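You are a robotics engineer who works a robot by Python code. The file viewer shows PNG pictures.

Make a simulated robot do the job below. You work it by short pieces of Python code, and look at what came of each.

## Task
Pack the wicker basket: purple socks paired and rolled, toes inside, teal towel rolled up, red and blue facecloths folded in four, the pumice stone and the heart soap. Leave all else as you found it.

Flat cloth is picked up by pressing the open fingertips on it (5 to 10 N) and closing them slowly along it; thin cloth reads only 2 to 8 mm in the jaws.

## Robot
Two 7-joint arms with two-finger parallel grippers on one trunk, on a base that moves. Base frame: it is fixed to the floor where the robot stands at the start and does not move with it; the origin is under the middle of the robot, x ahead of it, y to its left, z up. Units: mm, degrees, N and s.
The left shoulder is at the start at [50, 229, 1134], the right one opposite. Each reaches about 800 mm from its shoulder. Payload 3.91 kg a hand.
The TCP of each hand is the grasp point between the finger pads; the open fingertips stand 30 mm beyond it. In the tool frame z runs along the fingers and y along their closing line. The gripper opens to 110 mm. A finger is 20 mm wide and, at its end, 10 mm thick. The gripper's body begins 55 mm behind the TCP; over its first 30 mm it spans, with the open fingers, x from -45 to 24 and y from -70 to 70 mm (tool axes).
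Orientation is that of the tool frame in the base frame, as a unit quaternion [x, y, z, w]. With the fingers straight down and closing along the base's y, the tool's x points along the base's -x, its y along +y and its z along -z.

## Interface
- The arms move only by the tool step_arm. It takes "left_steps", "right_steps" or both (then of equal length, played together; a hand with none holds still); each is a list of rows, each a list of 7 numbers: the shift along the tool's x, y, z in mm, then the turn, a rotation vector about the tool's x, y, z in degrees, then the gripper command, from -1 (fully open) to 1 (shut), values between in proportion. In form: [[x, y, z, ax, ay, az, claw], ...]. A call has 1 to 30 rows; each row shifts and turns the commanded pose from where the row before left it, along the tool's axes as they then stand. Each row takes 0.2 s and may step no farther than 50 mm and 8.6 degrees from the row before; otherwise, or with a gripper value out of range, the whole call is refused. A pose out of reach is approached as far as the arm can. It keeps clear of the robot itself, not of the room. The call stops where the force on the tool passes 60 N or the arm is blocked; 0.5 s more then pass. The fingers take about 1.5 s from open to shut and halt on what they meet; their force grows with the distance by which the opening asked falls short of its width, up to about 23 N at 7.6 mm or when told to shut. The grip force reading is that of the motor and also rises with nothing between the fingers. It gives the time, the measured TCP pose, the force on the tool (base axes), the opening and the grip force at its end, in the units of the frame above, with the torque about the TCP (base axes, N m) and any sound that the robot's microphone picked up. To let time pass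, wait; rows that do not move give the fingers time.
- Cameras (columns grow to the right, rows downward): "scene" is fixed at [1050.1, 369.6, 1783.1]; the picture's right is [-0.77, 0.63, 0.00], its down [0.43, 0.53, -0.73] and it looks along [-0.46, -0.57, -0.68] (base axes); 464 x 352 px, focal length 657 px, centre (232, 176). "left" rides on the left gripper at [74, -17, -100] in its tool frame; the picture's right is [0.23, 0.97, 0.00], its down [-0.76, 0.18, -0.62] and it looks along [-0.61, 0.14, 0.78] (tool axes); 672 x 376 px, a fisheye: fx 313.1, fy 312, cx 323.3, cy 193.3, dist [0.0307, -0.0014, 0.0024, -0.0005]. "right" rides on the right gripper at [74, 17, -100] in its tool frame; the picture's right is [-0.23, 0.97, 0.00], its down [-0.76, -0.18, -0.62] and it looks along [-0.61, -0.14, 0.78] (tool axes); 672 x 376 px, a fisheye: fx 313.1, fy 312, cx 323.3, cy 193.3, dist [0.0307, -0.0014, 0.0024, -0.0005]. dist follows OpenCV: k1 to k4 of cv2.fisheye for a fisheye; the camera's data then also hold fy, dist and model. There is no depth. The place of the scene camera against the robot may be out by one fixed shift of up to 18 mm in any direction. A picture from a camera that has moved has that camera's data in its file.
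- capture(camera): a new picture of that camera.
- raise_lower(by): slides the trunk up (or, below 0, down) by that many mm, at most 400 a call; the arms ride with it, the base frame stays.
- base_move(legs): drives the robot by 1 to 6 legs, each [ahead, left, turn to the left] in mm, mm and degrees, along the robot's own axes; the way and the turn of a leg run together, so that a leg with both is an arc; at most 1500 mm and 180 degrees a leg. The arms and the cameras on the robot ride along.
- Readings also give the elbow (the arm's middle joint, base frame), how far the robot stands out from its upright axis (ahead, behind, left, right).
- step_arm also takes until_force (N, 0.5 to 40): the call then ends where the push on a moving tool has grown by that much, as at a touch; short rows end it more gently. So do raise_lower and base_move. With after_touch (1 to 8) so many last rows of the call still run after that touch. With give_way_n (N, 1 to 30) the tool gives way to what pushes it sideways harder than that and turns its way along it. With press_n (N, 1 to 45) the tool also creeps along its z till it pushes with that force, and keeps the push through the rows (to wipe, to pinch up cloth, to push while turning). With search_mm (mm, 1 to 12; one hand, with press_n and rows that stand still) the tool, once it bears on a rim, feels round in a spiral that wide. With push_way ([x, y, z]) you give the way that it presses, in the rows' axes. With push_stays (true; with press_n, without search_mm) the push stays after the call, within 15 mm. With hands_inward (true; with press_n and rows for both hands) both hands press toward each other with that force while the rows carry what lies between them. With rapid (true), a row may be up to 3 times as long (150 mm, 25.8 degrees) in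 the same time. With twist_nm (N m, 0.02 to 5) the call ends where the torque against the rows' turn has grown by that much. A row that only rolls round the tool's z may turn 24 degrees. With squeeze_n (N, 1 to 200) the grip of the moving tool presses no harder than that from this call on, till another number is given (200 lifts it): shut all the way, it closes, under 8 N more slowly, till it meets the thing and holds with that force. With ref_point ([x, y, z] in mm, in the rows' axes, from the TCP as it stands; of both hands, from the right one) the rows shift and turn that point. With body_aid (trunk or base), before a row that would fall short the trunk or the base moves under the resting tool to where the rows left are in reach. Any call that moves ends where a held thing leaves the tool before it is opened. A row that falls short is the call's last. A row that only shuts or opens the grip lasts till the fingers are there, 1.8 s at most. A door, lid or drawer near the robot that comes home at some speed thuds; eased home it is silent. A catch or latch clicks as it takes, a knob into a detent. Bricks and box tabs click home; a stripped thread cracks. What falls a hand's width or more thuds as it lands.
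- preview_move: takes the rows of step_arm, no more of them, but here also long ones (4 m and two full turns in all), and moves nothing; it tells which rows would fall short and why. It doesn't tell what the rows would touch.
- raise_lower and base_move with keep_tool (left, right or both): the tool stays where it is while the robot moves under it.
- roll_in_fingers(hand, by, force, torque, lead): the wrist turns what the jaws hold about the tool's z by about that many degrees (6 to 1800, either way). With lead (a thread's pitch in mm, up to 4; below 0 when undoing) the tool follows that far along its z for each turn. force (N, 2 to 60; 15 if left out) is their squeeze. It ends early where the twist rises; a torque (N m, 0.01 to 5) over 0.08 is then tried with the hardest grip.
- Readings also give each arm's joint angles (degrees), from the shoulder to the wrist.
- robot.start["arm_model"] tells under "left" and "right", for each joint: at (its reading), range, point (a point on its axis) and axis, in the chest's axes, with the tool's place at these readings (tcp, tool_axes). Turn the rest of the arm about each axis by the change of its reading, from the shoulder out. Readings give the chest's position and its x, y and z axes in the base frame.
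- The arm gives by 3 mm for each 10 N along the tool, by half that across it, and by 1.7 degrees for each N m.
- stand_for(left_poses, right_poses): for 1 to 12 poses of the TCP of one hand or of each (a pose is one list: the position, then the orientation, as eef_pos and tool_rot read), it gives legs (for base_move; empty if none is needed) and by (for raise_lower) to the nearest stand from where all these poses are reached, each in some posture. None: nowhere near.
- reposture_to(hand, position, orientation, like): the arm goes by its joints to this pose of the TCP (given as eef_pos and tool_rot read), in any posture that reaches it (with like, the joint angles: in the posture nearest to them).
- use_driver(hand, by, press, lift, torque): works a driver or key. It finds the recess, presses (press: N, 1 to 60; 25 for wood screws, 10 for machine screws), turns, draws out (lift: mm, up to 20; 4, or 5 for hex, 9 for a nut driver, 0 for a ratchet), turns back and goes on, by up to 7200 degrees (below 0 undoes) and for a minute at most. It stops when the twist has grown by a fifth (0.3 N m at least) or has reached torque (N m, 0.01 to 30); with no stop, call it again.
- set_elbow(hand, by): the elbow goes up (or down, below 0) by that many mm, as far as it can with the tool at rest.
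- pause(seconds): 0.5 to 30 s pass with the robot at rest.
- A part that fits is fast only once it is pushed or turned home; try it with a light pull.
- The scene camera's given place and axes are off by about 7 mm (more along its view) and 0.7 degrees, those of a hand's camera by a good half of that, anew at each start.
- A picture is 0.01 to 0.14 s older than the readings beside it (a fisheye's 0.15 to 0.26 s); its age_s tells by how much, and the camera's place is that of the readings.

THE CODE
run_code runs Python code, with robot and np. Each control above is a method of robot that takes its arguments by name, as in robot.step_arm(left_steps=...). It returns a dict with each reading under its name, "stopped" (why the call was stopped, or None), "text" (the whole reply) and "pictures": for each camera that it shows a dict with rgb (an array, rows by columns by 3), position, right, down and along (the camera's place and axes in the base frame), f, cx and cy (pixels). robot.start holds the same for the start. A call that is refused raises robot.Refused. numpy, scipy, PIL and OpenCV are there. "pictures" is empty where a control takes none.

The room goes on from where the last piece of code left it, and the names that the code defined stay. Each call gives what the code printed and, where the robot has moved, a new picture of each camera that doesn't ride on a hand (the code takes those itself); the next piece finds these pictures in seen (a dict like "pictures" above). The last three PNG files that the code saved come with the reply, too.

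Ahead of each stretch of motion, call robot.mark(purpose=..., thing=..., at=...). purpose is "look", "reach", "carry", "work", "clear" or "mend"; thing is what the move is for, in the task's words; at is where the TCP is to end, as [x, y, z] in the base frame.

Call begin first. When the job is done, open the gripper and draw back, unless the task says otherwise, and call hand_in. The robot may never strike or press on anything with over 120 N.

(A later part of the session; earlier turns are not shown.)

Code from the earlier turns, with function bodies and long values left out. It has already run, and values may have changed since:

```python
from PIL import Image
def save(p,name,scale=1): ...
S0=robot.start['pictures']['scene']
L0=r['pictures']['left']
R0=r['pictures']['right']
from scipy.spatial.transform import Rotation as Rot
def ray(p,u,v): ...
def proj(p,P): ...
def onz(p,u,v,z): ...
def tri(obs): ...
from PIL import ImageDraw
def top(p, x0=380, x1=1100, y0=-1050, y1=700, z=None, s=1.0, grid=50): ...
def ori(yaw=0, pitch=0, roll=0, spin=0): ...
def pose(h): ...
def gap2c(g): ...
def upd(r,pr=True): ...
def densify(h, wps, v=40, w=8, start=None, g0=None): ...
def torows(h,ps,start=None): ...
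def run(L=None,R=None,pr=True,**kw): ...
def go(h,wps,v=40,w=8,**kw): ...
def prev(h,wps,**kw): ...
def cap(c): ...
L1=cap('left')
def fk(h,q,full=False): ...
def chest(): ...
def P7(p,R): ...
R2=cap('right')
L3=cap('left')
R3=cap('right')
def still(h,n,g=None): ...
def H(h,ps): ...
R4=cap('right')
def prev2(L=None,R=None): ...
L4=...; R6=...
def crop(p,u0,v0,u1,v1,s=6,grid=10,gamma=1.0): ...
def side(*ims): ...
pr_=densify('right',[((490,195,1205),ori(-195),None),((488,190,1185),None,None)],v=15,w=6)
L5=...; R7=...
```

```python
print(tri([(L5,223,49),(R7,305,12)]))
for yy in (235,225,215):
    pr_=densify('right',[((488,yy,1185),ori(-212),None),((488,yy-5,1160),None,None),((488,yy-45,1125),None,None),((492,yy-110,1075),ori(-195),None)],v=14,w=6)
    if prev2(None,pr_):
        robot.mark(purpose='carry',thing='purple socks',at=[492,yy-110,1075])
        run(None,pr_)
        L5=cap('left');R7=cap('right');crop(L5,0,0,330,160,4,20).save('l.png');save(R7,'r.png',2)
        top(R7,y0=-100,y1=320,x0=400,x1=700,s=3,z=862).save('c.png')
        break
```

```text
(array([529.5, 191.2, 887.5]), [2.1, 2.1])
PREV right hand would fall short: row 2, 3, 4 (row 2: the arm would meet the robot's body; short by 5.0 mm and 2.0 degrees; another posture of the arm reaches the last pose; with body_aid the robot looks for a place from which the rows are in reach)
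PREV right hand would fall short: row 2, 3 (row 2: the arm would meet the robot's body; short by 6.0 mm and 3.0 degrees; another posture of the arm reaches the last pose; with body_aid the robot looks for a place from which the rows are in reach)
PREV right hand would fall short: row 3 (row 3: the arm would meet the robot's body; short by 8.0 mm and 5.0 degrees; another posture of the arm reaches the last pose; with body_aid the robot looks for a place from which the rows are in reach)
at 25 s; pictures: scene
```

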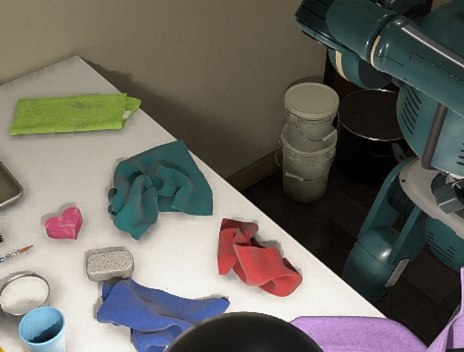

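```python
def RX(a): return Rot.from_euler('x',a,degrees=True)
def RY(a): return Rot.from_euler('y',a,degrees=True)
def RZ(a): return Rot.from_euler('z',a,degrees=True)
for yy,tl in ((232,18),(225,25)):
    pr_=densify('right',[((488,yy,1183),RX(tl)*ori(-212),None),((488,yy-5,1158),None,None),((488,yy-45,1123),None,None),((492,yy-110,1073),RX(tl)*ori(-195),None)],v=14,w=6)
    if prev2(None,pr_):
        robot.mark(purpose='carry',thing='purple socks',at=[492,yy-110,1073])
        run(None,pr_)
        L5=cap('left');R7=cap('right');crop(L5,0,0,330,160,4,20).save('l.png');save(R7,'r.png',2)
        top(R7,y0=-100,y1=320,x0=400,x1=700,s=3,z=862).save('c.png')
        break
```

```text
PREV every row is in reach
t 29.1 stopped None
  left [ 500.3  450.3 1090.1] F [-0.1, 0.3, 0.0] gap 109.9 gf 0.0 q [ 113   99 -102  101  -59  104 -163]
  right [ 491.8  121.8 1072.8] F [0.0, 0.2, -0.1] gap 3.2 gf 23.5 q [ 120    2 -105  110  -69   51  116]
at 29 s; pictures: scene, l.png, r.png, c.png
```

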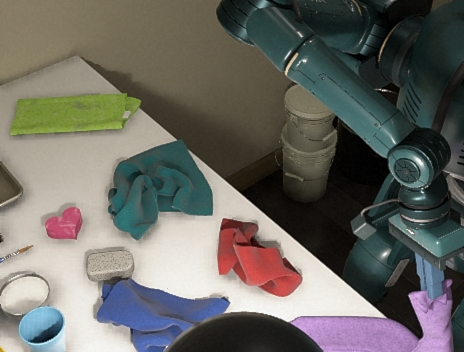

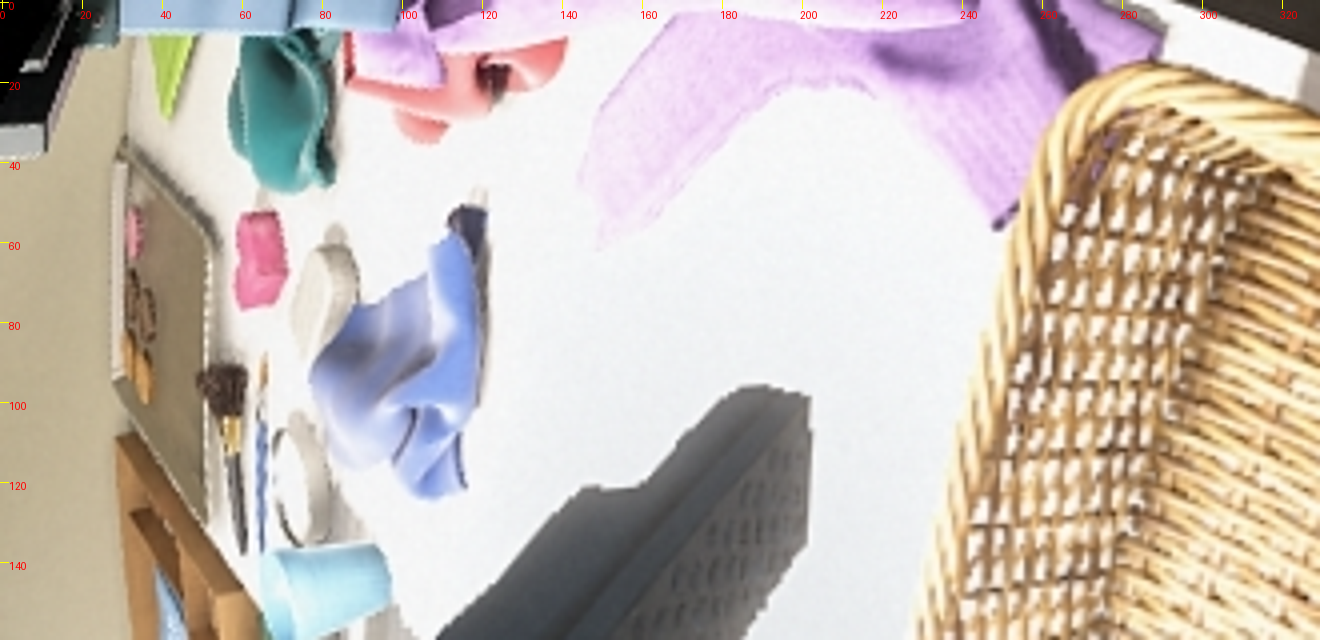

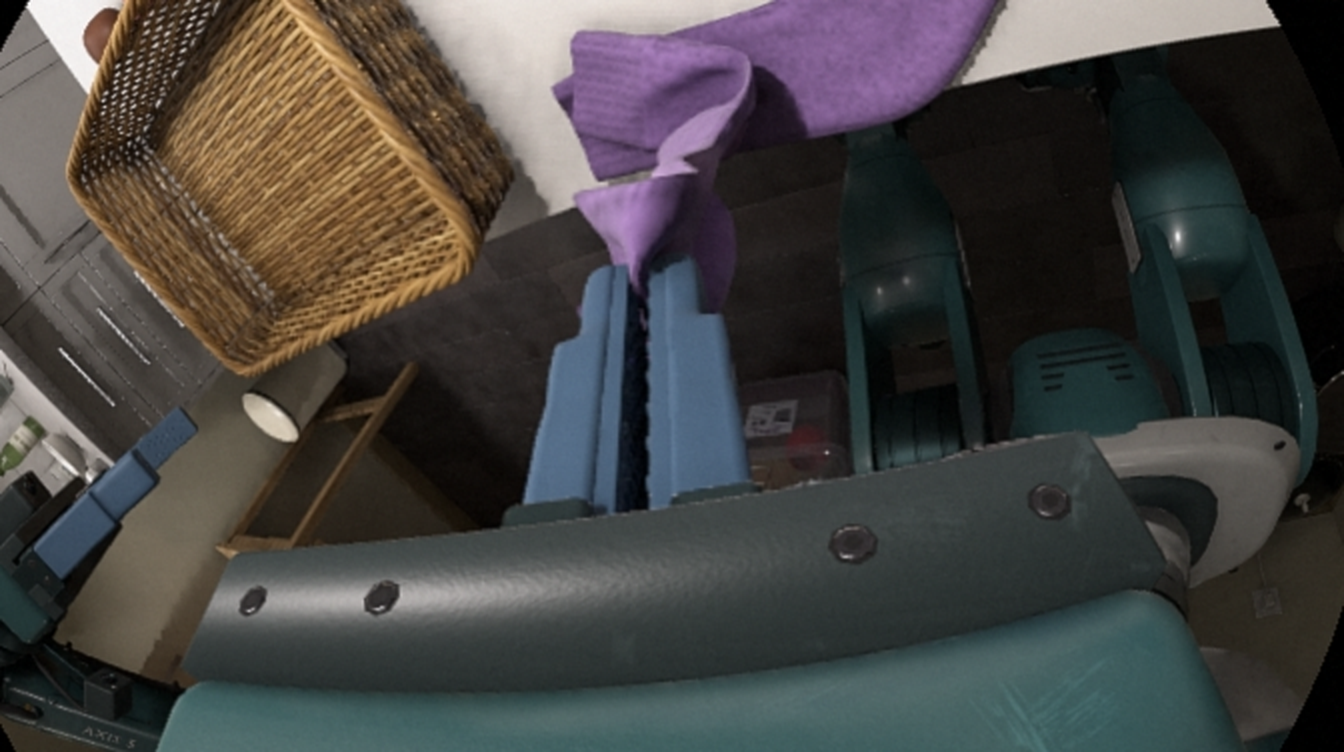

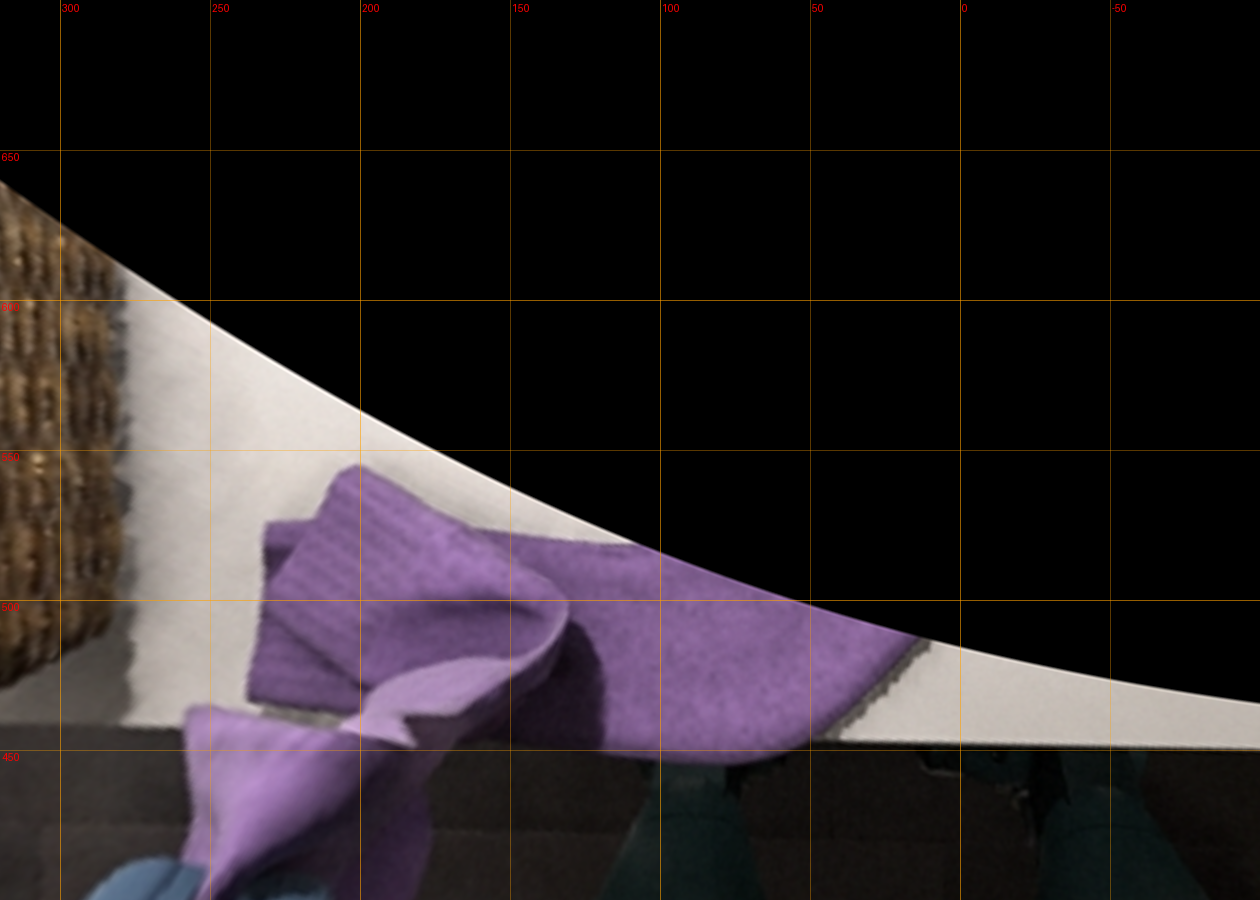

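```python
pr_=densify('right',[((555,65,1066),RX(18)*ori(-175),None),((585,15,1010),RX(15)*ori(-150),None)],v=14,w=6)
robot.mark(purpose='carry',thing='purple socks',at=[585,15,1010])
run(None,pr_)
L5=cap('left');R7=cap('right');crop(L5,0,0,330,160,4,20).save('l.png');save(R7,'r.png',2)
top(R7,y0=-100,y1=320,x0=400,x1=700,s=3,z=862).save('c.png')
```

```text
t 32.2 stopped None
  left [ 500.3  450.1 1090.2] F [-0.1, 0.2, 0.0] gap 109.9 gf 0.1 q [ 113   99 -102  101  -59  104 -163]
  right [ 585.1   15.7 1009.3] F [-0.3, -0.3, -0.2] gap 3.2 gf 23.3 q [ 106   20 -110  108  -78   57   53]
at 32 s; pictures: scene, l.png, r.png, c.png
```

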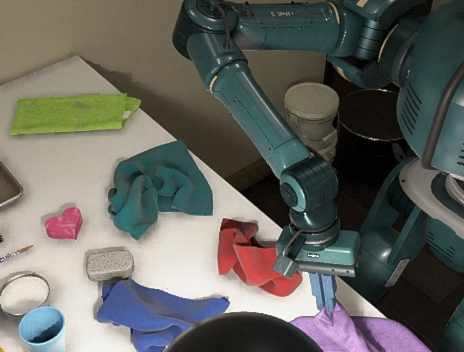

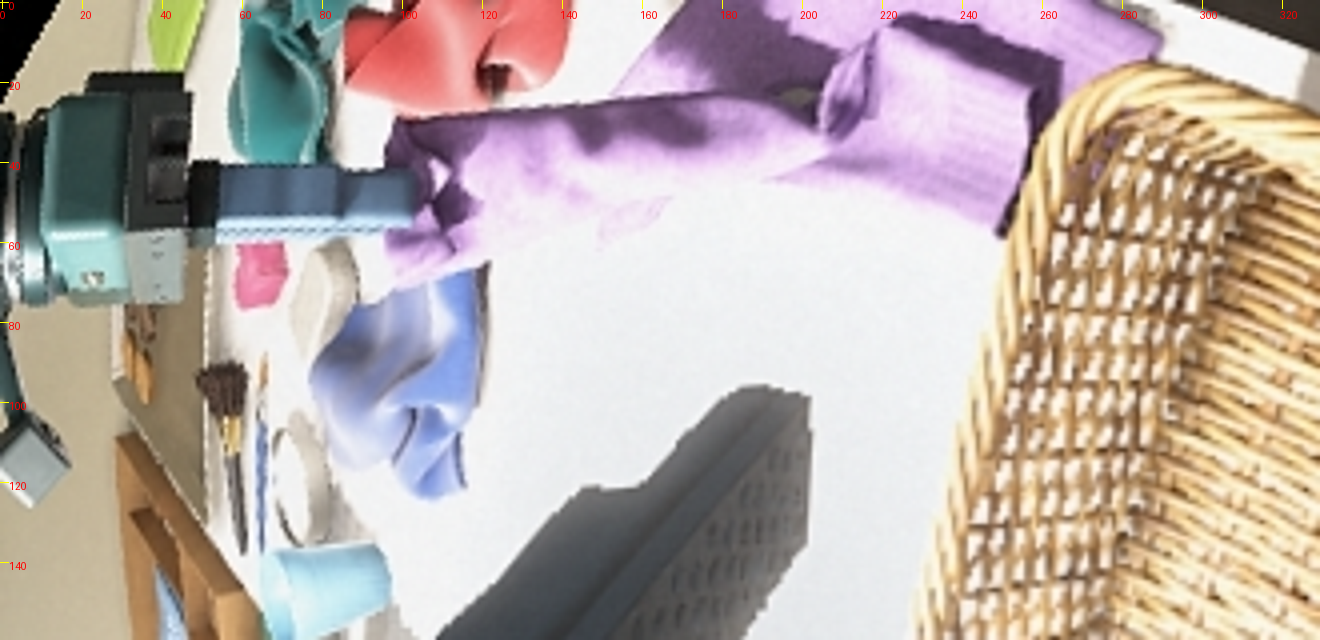

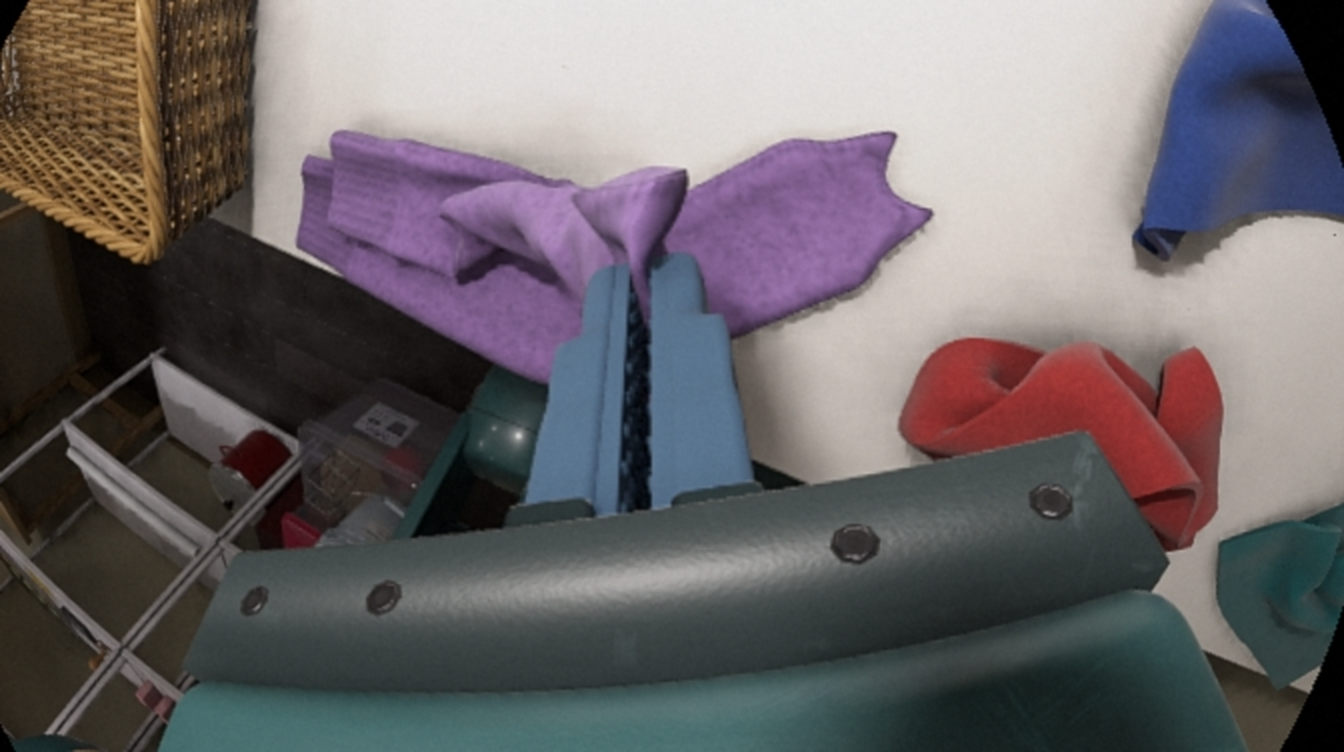

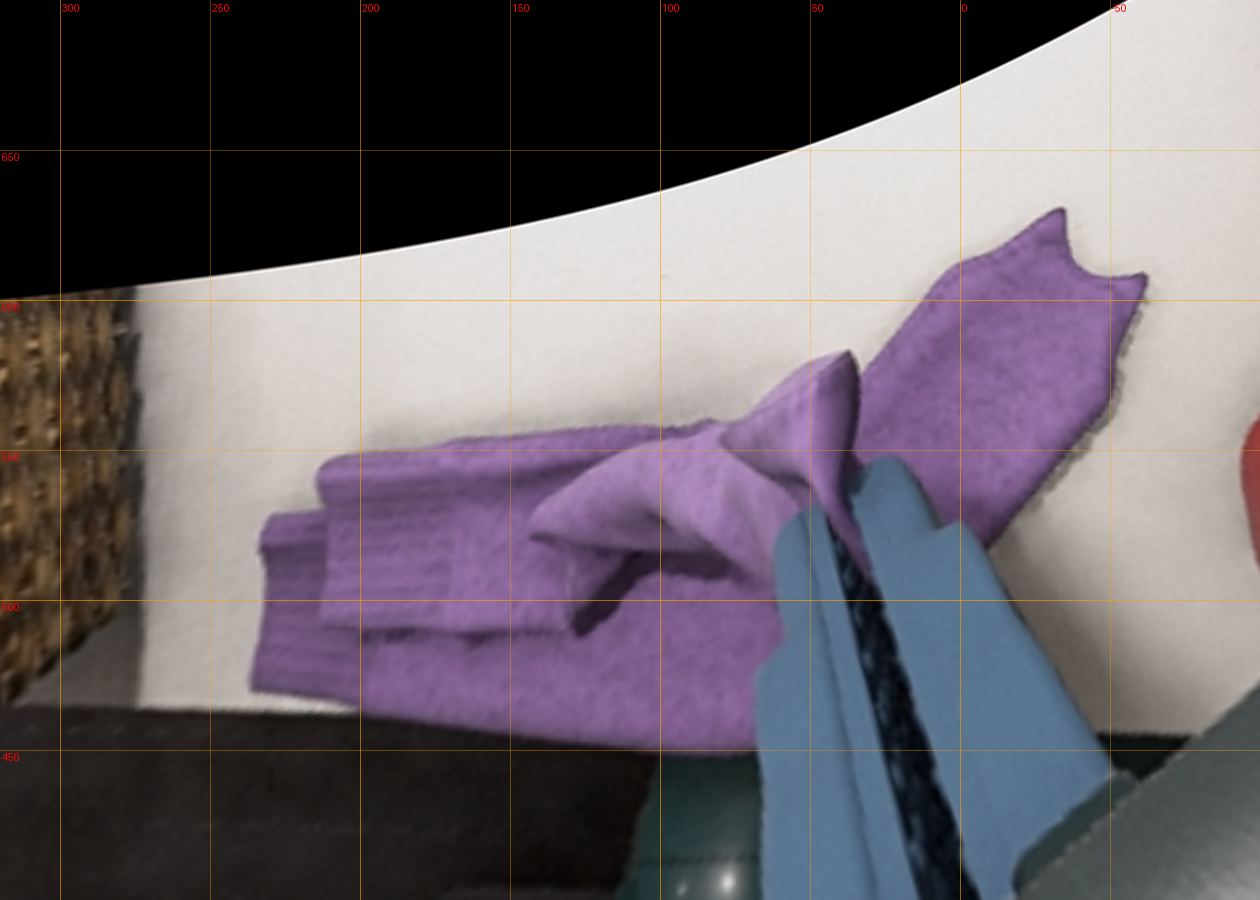

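```python
crop(R7,150,50,370,190,6,20).save('a.png')
crop(L5,90,0,290,90,6,20,gamma=1.3).save('b.png')
crop(seen['scene'],280,270,464,352,7,20).save('c.png')
```

```text
at 32 s; pictures: a.png, b.png, c.png
```

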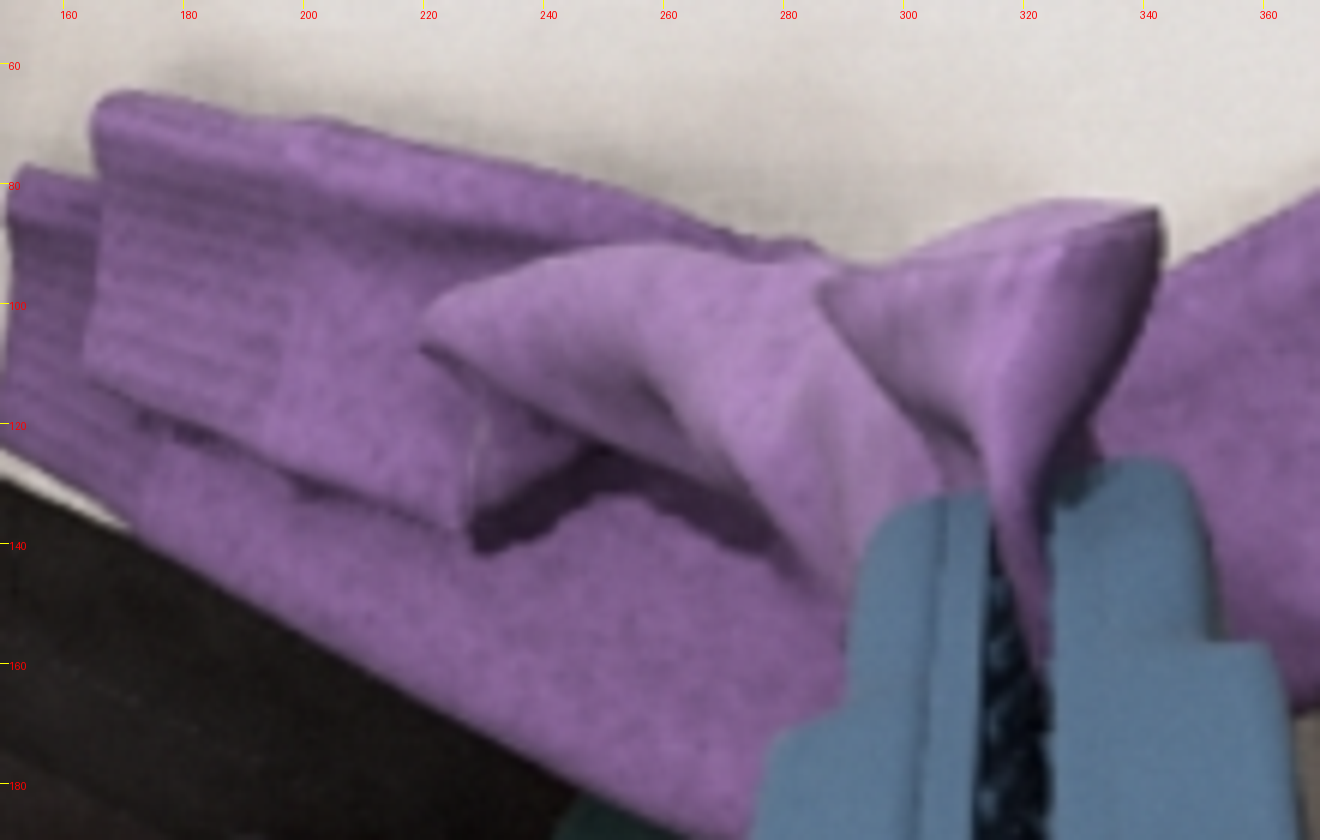

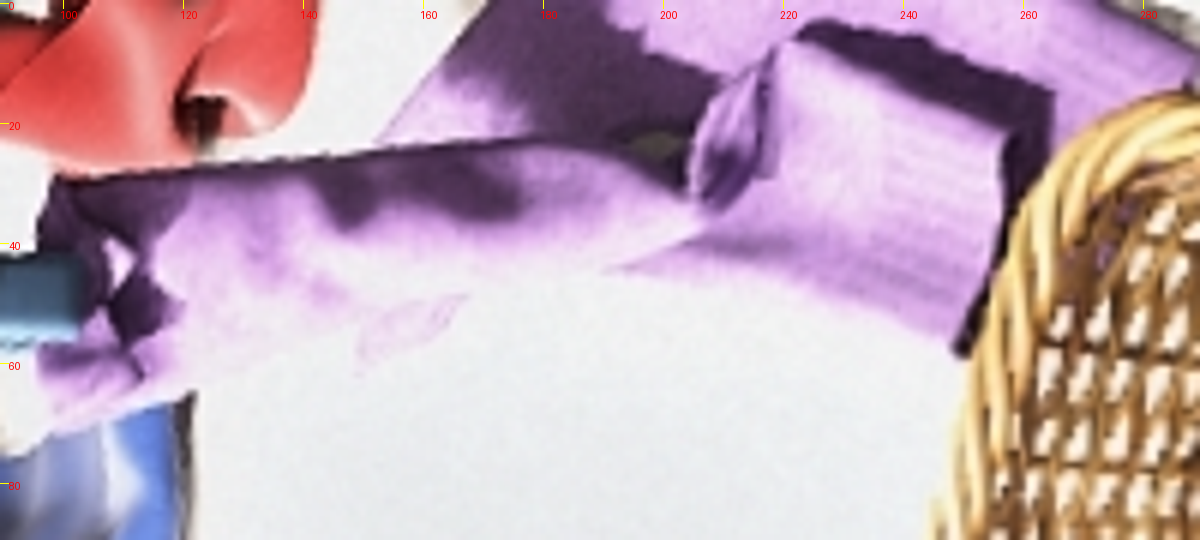

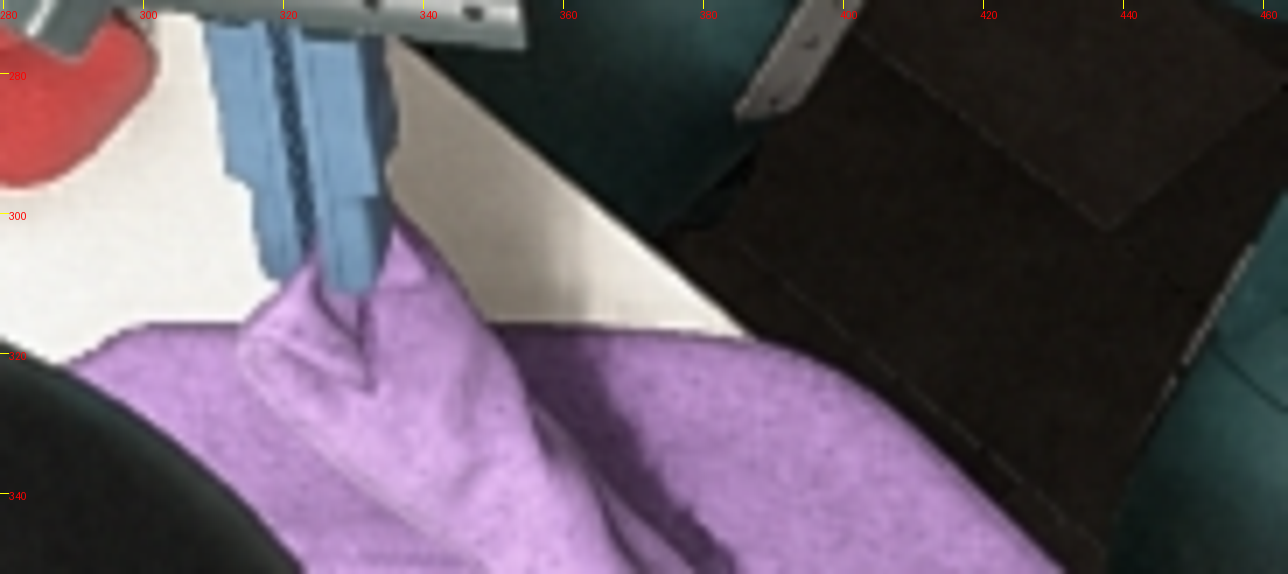

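```python
pr_=densify('right',[((612,-12,960),RX(12)*ori(-135),None),((628,-38,915),RX(10)*ori(-125),None)],v=12,w=6)
robot.mark(purpose='carry',thing='purple socks',at=[628,-38,915])
run(None,pr_)
L5=cap('left');R7=cap('right');crop(L5,0,0,330,160,4,20).save('l.png');save(R7,'r.png',2)
top(R7,y0=-100,y1=320,x0=400,x1=700,s=3,z=865).save('c.png')
```

```text
t 34.9 stopped None
  left [ 500.4  450.1 1090.2] F [0.0, 0.2, 0.0] gap 109.9 gf 0.0 q [ 113   99 -102  101  -59  104 -163]
  right [627.6 -38.  915.1] F [0.1, 0.1, 0.3] gap 3.2 gf 22.8 q [  96   22 -116   99  -85   56   19]
at 35 s; pictures: scene, l.png, r.png, c.png
```

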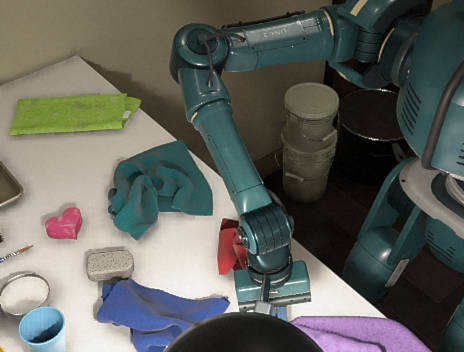

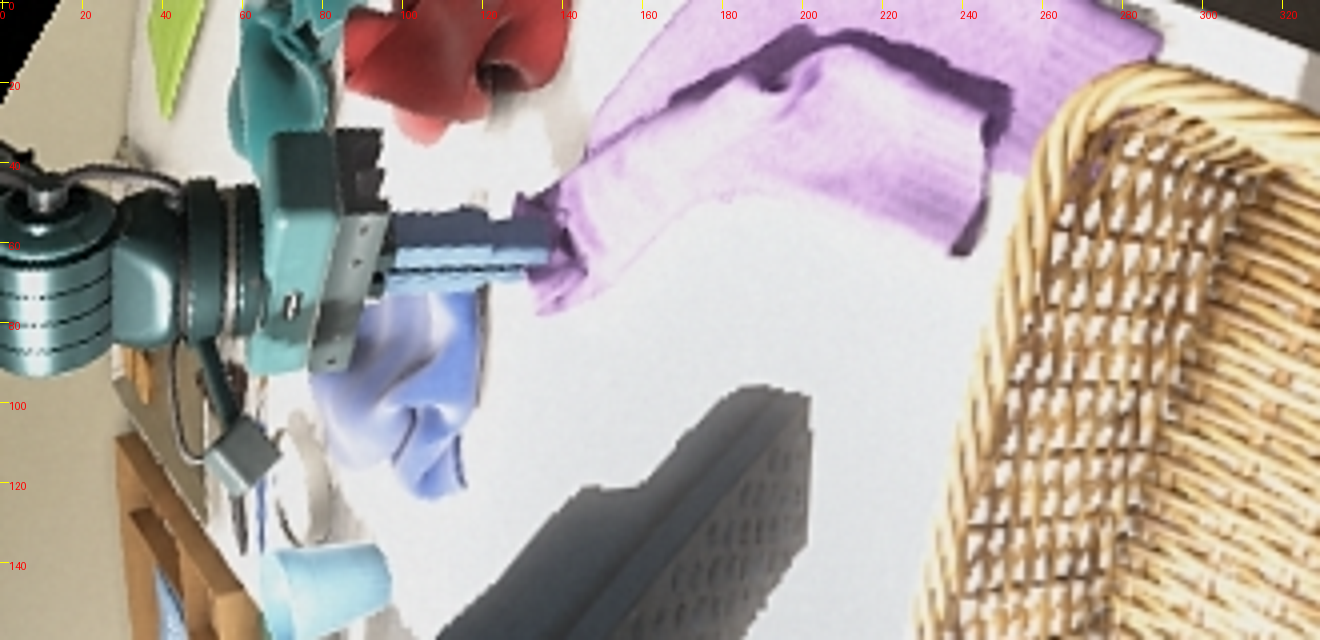

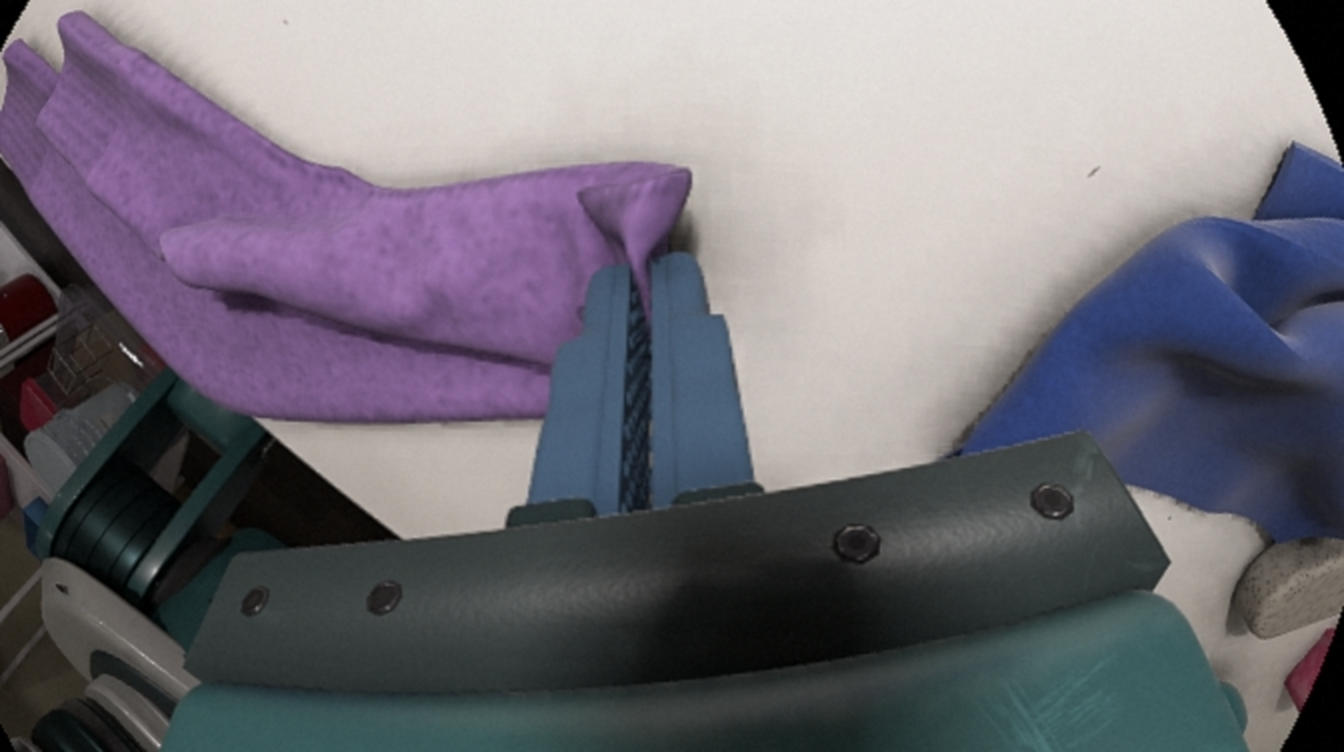

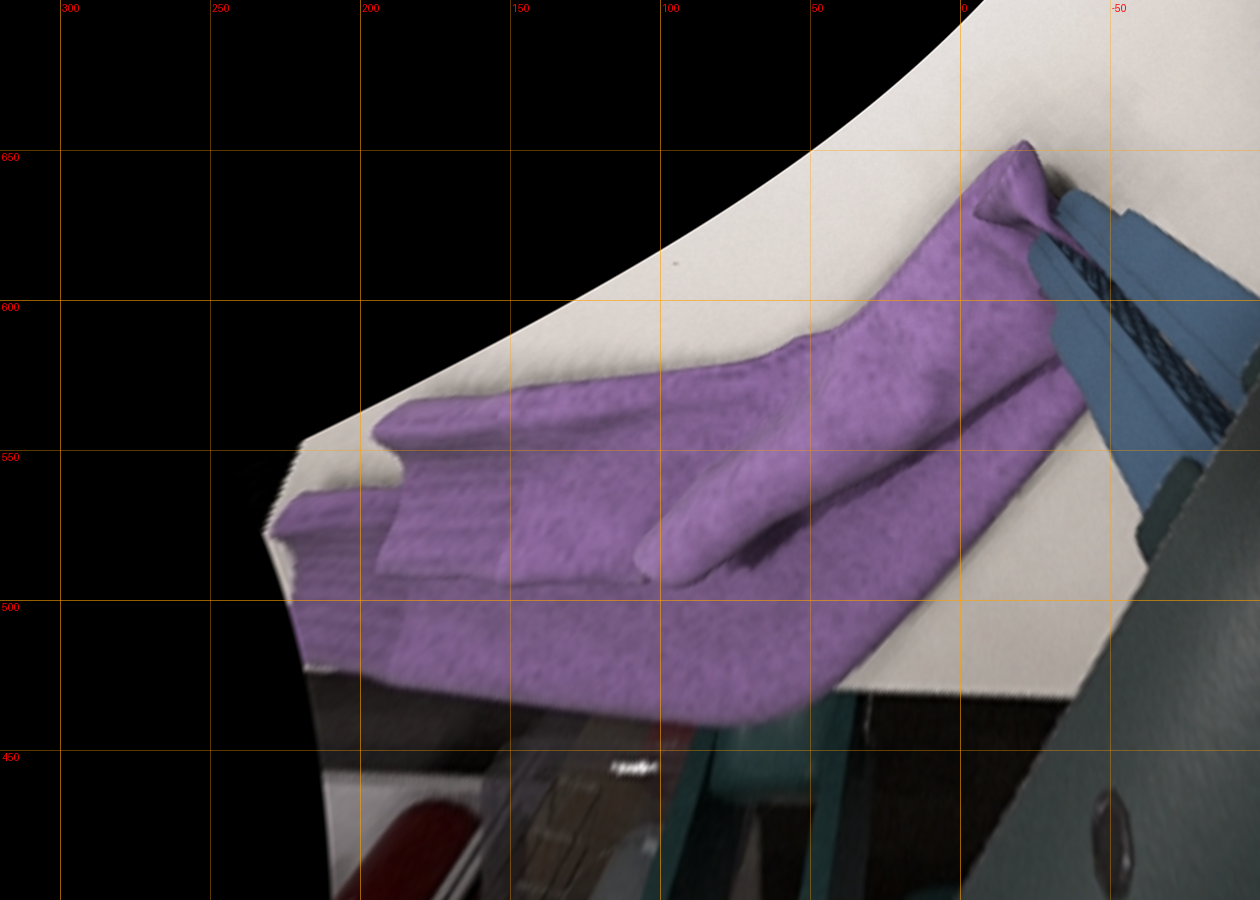

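```python
CAMT={'left':np.array([74,-17,-100.]),'right':np.array([74,17,-100.])}
def cam2tool(h):
    p=cap(h);P,R=pose(h)
    return R.inv().apply(p['position']-P),R.inv().apply(np.array([p['right'],p['down'],p['along']]))
CT={h:cam2tool(h) for h in('left','right')};print(CT)
def toolcam(h,base):
    q=dict(base);q['position']=CT[h][0];q['right'],q['down'],q['along']=CT[h][1];return q
def fing(h,img,gap):
    q=toolcam(h,img);im=Image.fromarray(img['rgb']).resize((672*4,376*4),Image.BICUBIC);d=ImageDraw.Draw(im)
    for s in(-1,1):
        c=[(10,s*gap/2,30),(10,s*(gap/2+10),30),(-10,s*(gap/2+10),30),(-10,s*gap/2,30),(10,s*gap/2,30),(10,s*gap/2,-40)]
        uv=(proj(q,np.array(c))+.5)*4;d.line([tuple(x) for x in uv],fill=(255,255,0))
        print(h,np.round(proj(q,np.array(c[:4])),1).tolist())
    return im
fing('right',R2,109.9).crop((600,350,2000,1100)).save('a.png')
fing('left',L3,109.9).crop((600,300,2000,1100)).save('b.png')
```

```text
{'left': (array([  73.21129117,  -16.64378236, -100.24645307]), array([[ 0.22641311,  0.97400424, -0.00178648],
       [-0.76238647,  0.17603823, -0.62287799],
       [-0.60637957,  0.14236269,  0.78235871]])), 'right': (array([  73.90732871,   18.16475272, -100.96662083]), array([[-2.27815688e-01,  9.73711857e-01,  6.10361439e-04],
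       [-7.61336028e-01, -1.77642958e-01, -6.23559766e-01],
       [-6.06933763e-01, -1.42519280e-01,  7.81847889e-01]]))}
right [[211.6, 153.9], [195.1, 158.1], [210.9, 187.8], [226.8, 184.4]]
right [[432.5, 108.0], [452.6, 104.8], [453.1, 141.2], [434.3, 144.4]]
left [[210.4, 107.2], [190.3, 104.1], [190.1, 140.7], [208.9, 143.9]]
left [[433.3, 152.9], [449.9, 157.2], [434.2, 187.2], [418.1, 183.8]]
at 35 s; pictures: a.png, b.png
```

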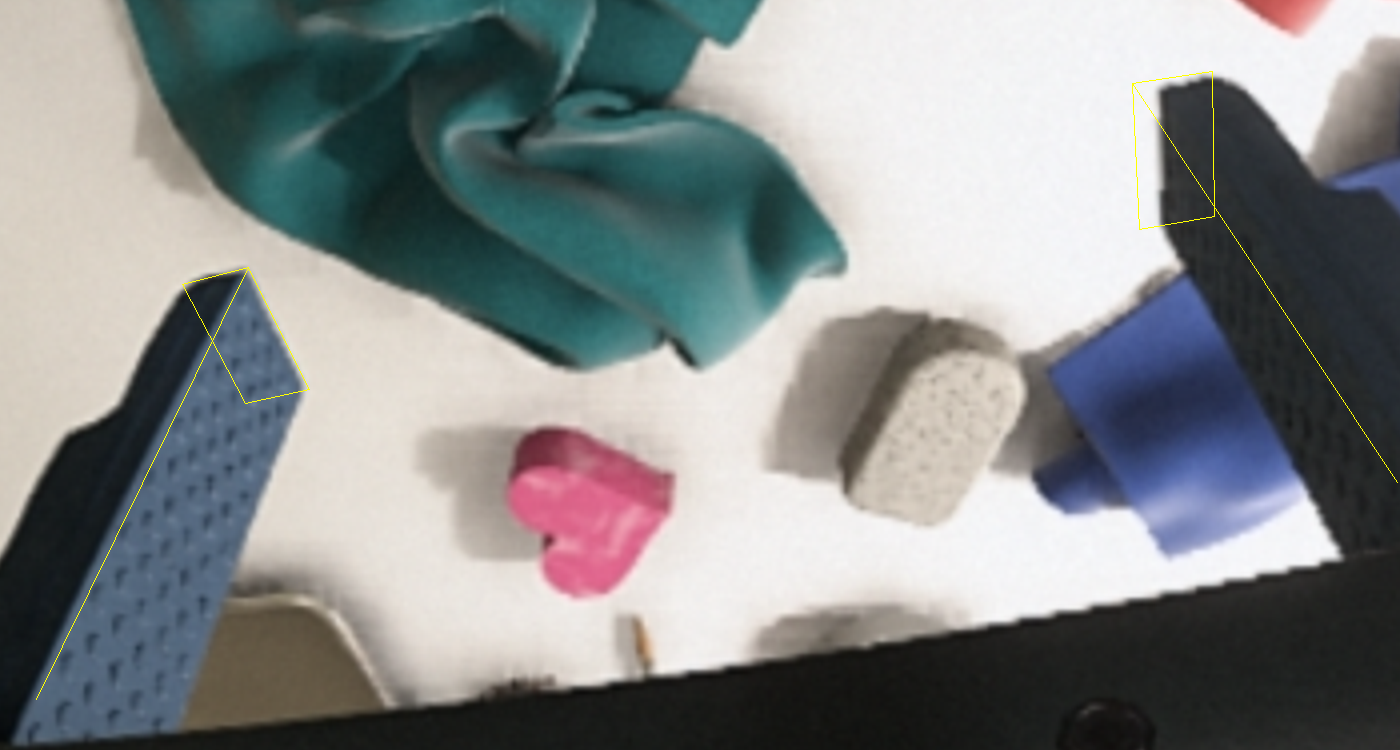

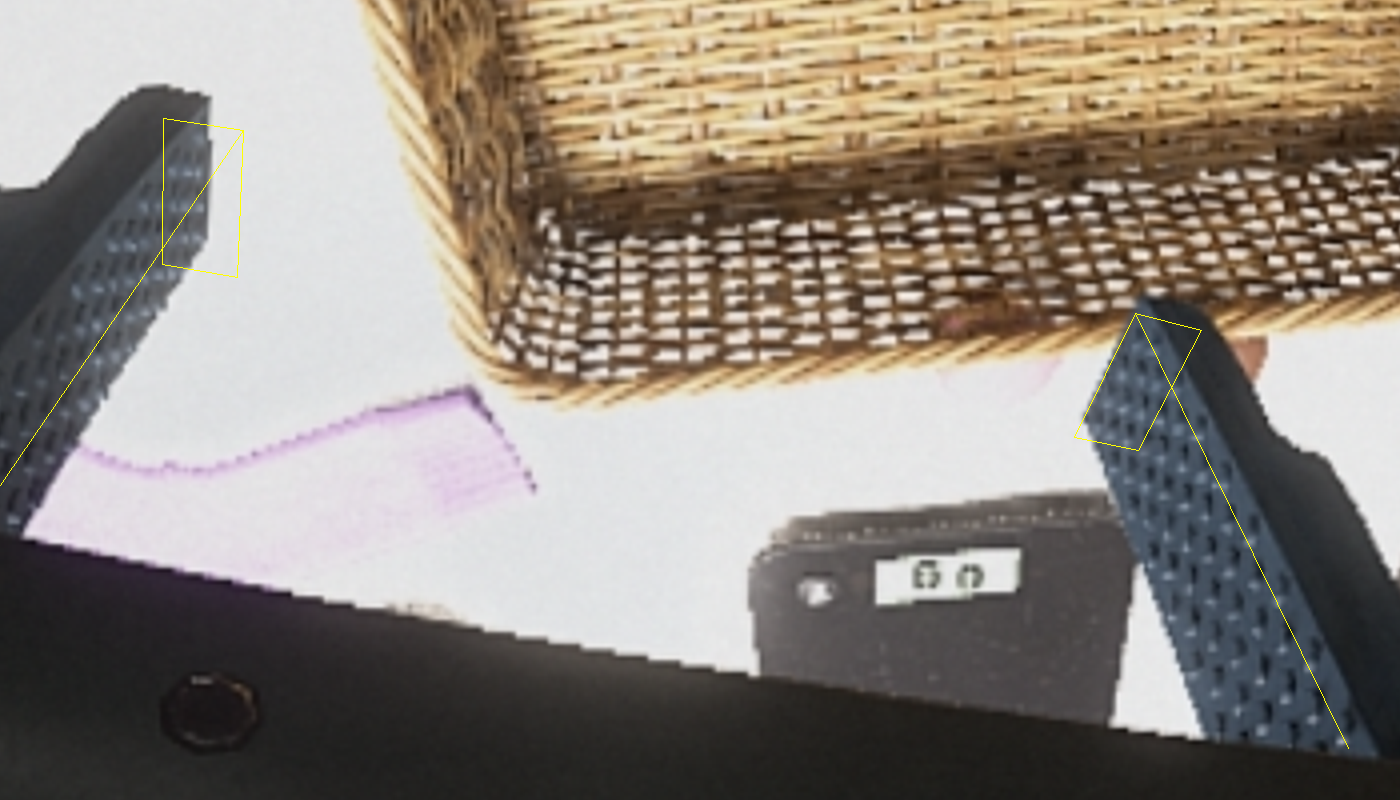

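```python
from scipy.optimize import least_squares
IM={'S0':(S0,'scene',3),'L0':(L0,'left',2),'L1':(L1,'left',2),'L3':(L3,'left',2),'L4':(L4,'left',2),'R0':(R0,'right',2),'R2':(R2,'right',2),'R3':(R3,'right',2),'R4':(R4,'right',2),'R6':(R6,'right',2),'R7':(R7,'right',2)}
F={'tA':dict(R3=(279,140),R2=(1116,148),L0=(537,352),L3=(148,243),R4=(146,188),R6=(947,201)),
'tB':dict(R3=(369,105),R2=(1141,172),L0=(573,385),L3=(183,259),R4=(245,135),R6=(943,158)),
't2A':dict(R3=(527,190),R2=(1135,246),L1=(480,59),R4=(461,247),L0=(565,450)),
't2B':dict(R3=(550,287),R2=(1106,279),L1=(451,82)),
'cO':dict(L0=(1020,272),R6=(526,120),L4=(580,22)),
'cI':dict(L0=(978,344),R6=(577,58),L3=(430,42),R7=(10,42)),
'C1':dict(S0=(638,645),L0=(172,197),R0=(788,408),R2=(732,86),R6=(1040,406)),
'C2':dict(S0=(545,420),R0=(450,364),R2=(340,48)),
'red':dict(S0=(668,657),L0=(195,188),R0=(820,390),R2=(765,63)),
'g1':dict(S0=(32,404),R2=(260,448),R6=(1262,466)),
'tc':dict(S0=(232,167),R0=(64,452),R2=(0,260)),
'dot':dict(S0=(503,866),R3=(338,521),R7=(1170,518)),
'spk':dict(R7=(1094,172),R5x=None)}
F.pop('spk')
FT={'right':[((10,-55,30),(211.5,154.5)),((-10,-55,30),(225.5,184.5)),((10,55,30),(439.6,109.3)),((-10,55,30),(440,145))],
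    'left':[((10,-55,30),(202,99)),((-10,-55,30),(201,134.5)),((10,55,30),(434.5,149)),((-10,55,30),(420.5,179))]}
EDGE=[('R7',(262,419)),('R7',(395,537)),('R6',(735,268)),('R6',(975,447)),('R6',(470,102)),('L0',(400,96)),('L0',(700,156)),('R2',(120,182)),('R2',(480,4)),('R0',(700,312)),('R0',(1200,232)),('S0',(700,562)),('S0',(1120,918))]
def corr(p,d):
    q=dict(p);B=np.array([p['right'],p['down'],p['along']]).T
    q['position']=p['position']+B@d[:3];B2=B@Rot.from_rotvec(np.radians(d[3:6])).as_matrix()
    q['right'],q['down'],q['along']=B2.T;return q
names=list(F);ims=list(IM)
X0=np.array([tri([(IM[k][0],(u+.5)/IM[k][2]-.5,(v+.5)/IM[k][2]-.5) for k,(u,v) in F[n].items()])[0] for n in names])
cams=['scene','left','right']
def unpack(x):
    C=dict(zip(cams,x[:18].reshape(3,6)));E=dict(zip(ims,x[18:18+6*len(ims)].reshape(-1,6)));X=x[18+6*len(ims):-2].reshape(-1,3);return C,E,X,x[-2:]
def res(x):
    C,E,X,(xe,zt)=unpack(x);r=[]
    Q={k:corr(corr(IM[k][0],C[IM[k][1]]),E[k]) for k in ims}
    for n,Xn in zip(names,X):
        for k,(u,v) in F[n].items():
            s=IM[k][2];r+=list((proj(Q[k],Xn)-[(u+.5)/s-.5,(v+.5)/s-.5])/1.0)
        if n in('tc','dot'): r.append((Xn[2]-zt)/0.5)
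        if n in('C1','C2','tA','tB'): r.append((Xn[2]-zt-3)/3)
    for k,(u,v) in EDGE:
        s=IM[k][2];r.append((onz(Q[k],u/s,v/s,zt)[0]-xe)/2.5)
    for h in FT:
        q=corr(toolcam(h,L0),C[h])
        for P,uv in FT[h]: r+=list((proj(q,np.array(P,float))-uv)/1.0)
    r+=list(C['scene']/[10,10,12,.6,.6,.6])
    for h in('left','right'): r+=list(C[h]/[3,3,4,.5,.5,.5])
    for k in ims: r+=list(E[k]/(np.array([2,2,2,.25,.25,.25])*(0.01 if k=='S0' else 1)))
    return np.array(r)
x0=np.r_[np.zeros(18+6*len(ims)),X0.ravel(),441,853]
so=least_squares(res,x0,loss='soft_l1');C,E,X,(xe,zt)=unpack(so.x)
print(xe,zt,so.cost);print({k:v.round(2) for k,v in C.items()});print(dict(zip(names,X.round(1).tolist())));print({k:v.round(1).tolist() for k,v in E.items()})
```

```text
447.39263655743747 852.6467852792091 43.11363760998006
{'scene': array([ -0.04,   3.63, -10.38,  -0.28,  -0.12,   0.4 ]), 'left': array([ 3.96,  2.38,  6.74,  0.11, -0.77, -0.65]), 'right': array([-0.26, -1.12,  4.23, -0.06, -0.36, -0.3 ])}
{'tA': [603.9, -58.4, 855.7], 'tB': [627.1, -29.8, 853.8], 't2A': [688.1, -24.2, 855.2], 't2B': [715.1, -49.6, 856.4], 'cO': [458.8, 243.5, 851.5], 'cI': [518.4, 238.2, 856.9], 'C1': [529.6, -330.4, 856.0], 'C2': [440.5, -549.8, 857.4], 'red': [520.1, -308.6, 855.8], 'g1': [723.4, -805.5, 862.5], 'tc': [444.4, -1006.1, 852.7], 'dot': [699.4, -246.0, 852.7]}
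{'S0': [-0.0, 0.0, -0.0, -0.0, -0.0, 0.0], 'L0': [-1.9, -0.2, -1.3, 0.0, -0.2, 0.0], 'L1': [-1.3, -0.9, -0.9, 0.2, -0.2, -0.0], 'L3': [-0.6, 1.1, 1.0, -0.1, 0.1, -0.1], 'L4': [-0.3, -0.4, -0.3, 0.1, -0.0, -0.0], 'R0': [-0.7, 2.5, -0.4, -0.2, 0.1, 0.0], 'R2': [0.3, 0.5, 1.4, -0.2, -0.1, 0.1], 'R3': [1.0, -3.7, -0.6, 0.2, 0.0, 0.1], 'R4': [0.5, -3.2, -0.8, 0.1, -0.0, 0.1], 'R6': [0.4, -0.9, -0.9, 0.4, 0.1, -0.3], 'R7': [-2.2, 0.5, 1.1, -0.0, -0.2, -0.1]}
at 35 s; pictures: none, as the robot has not moved
```

```python
CC=C;ZT=853.
def cap(c): return corr(robot.capture(camera=c)['pictures'][c],CC[c])
R7c=cap('right');L5c=cap('left')
top(R7c,y0=-100,y1=320,x0=400,x1=700,s=3,z=860).save('a.png')
top(L5c,y0=-100,y1=320,x0=400,x1=700,s=3,z=860).save('b.png')
```

```text
at 35 s; pictures: a.png, b.png
```

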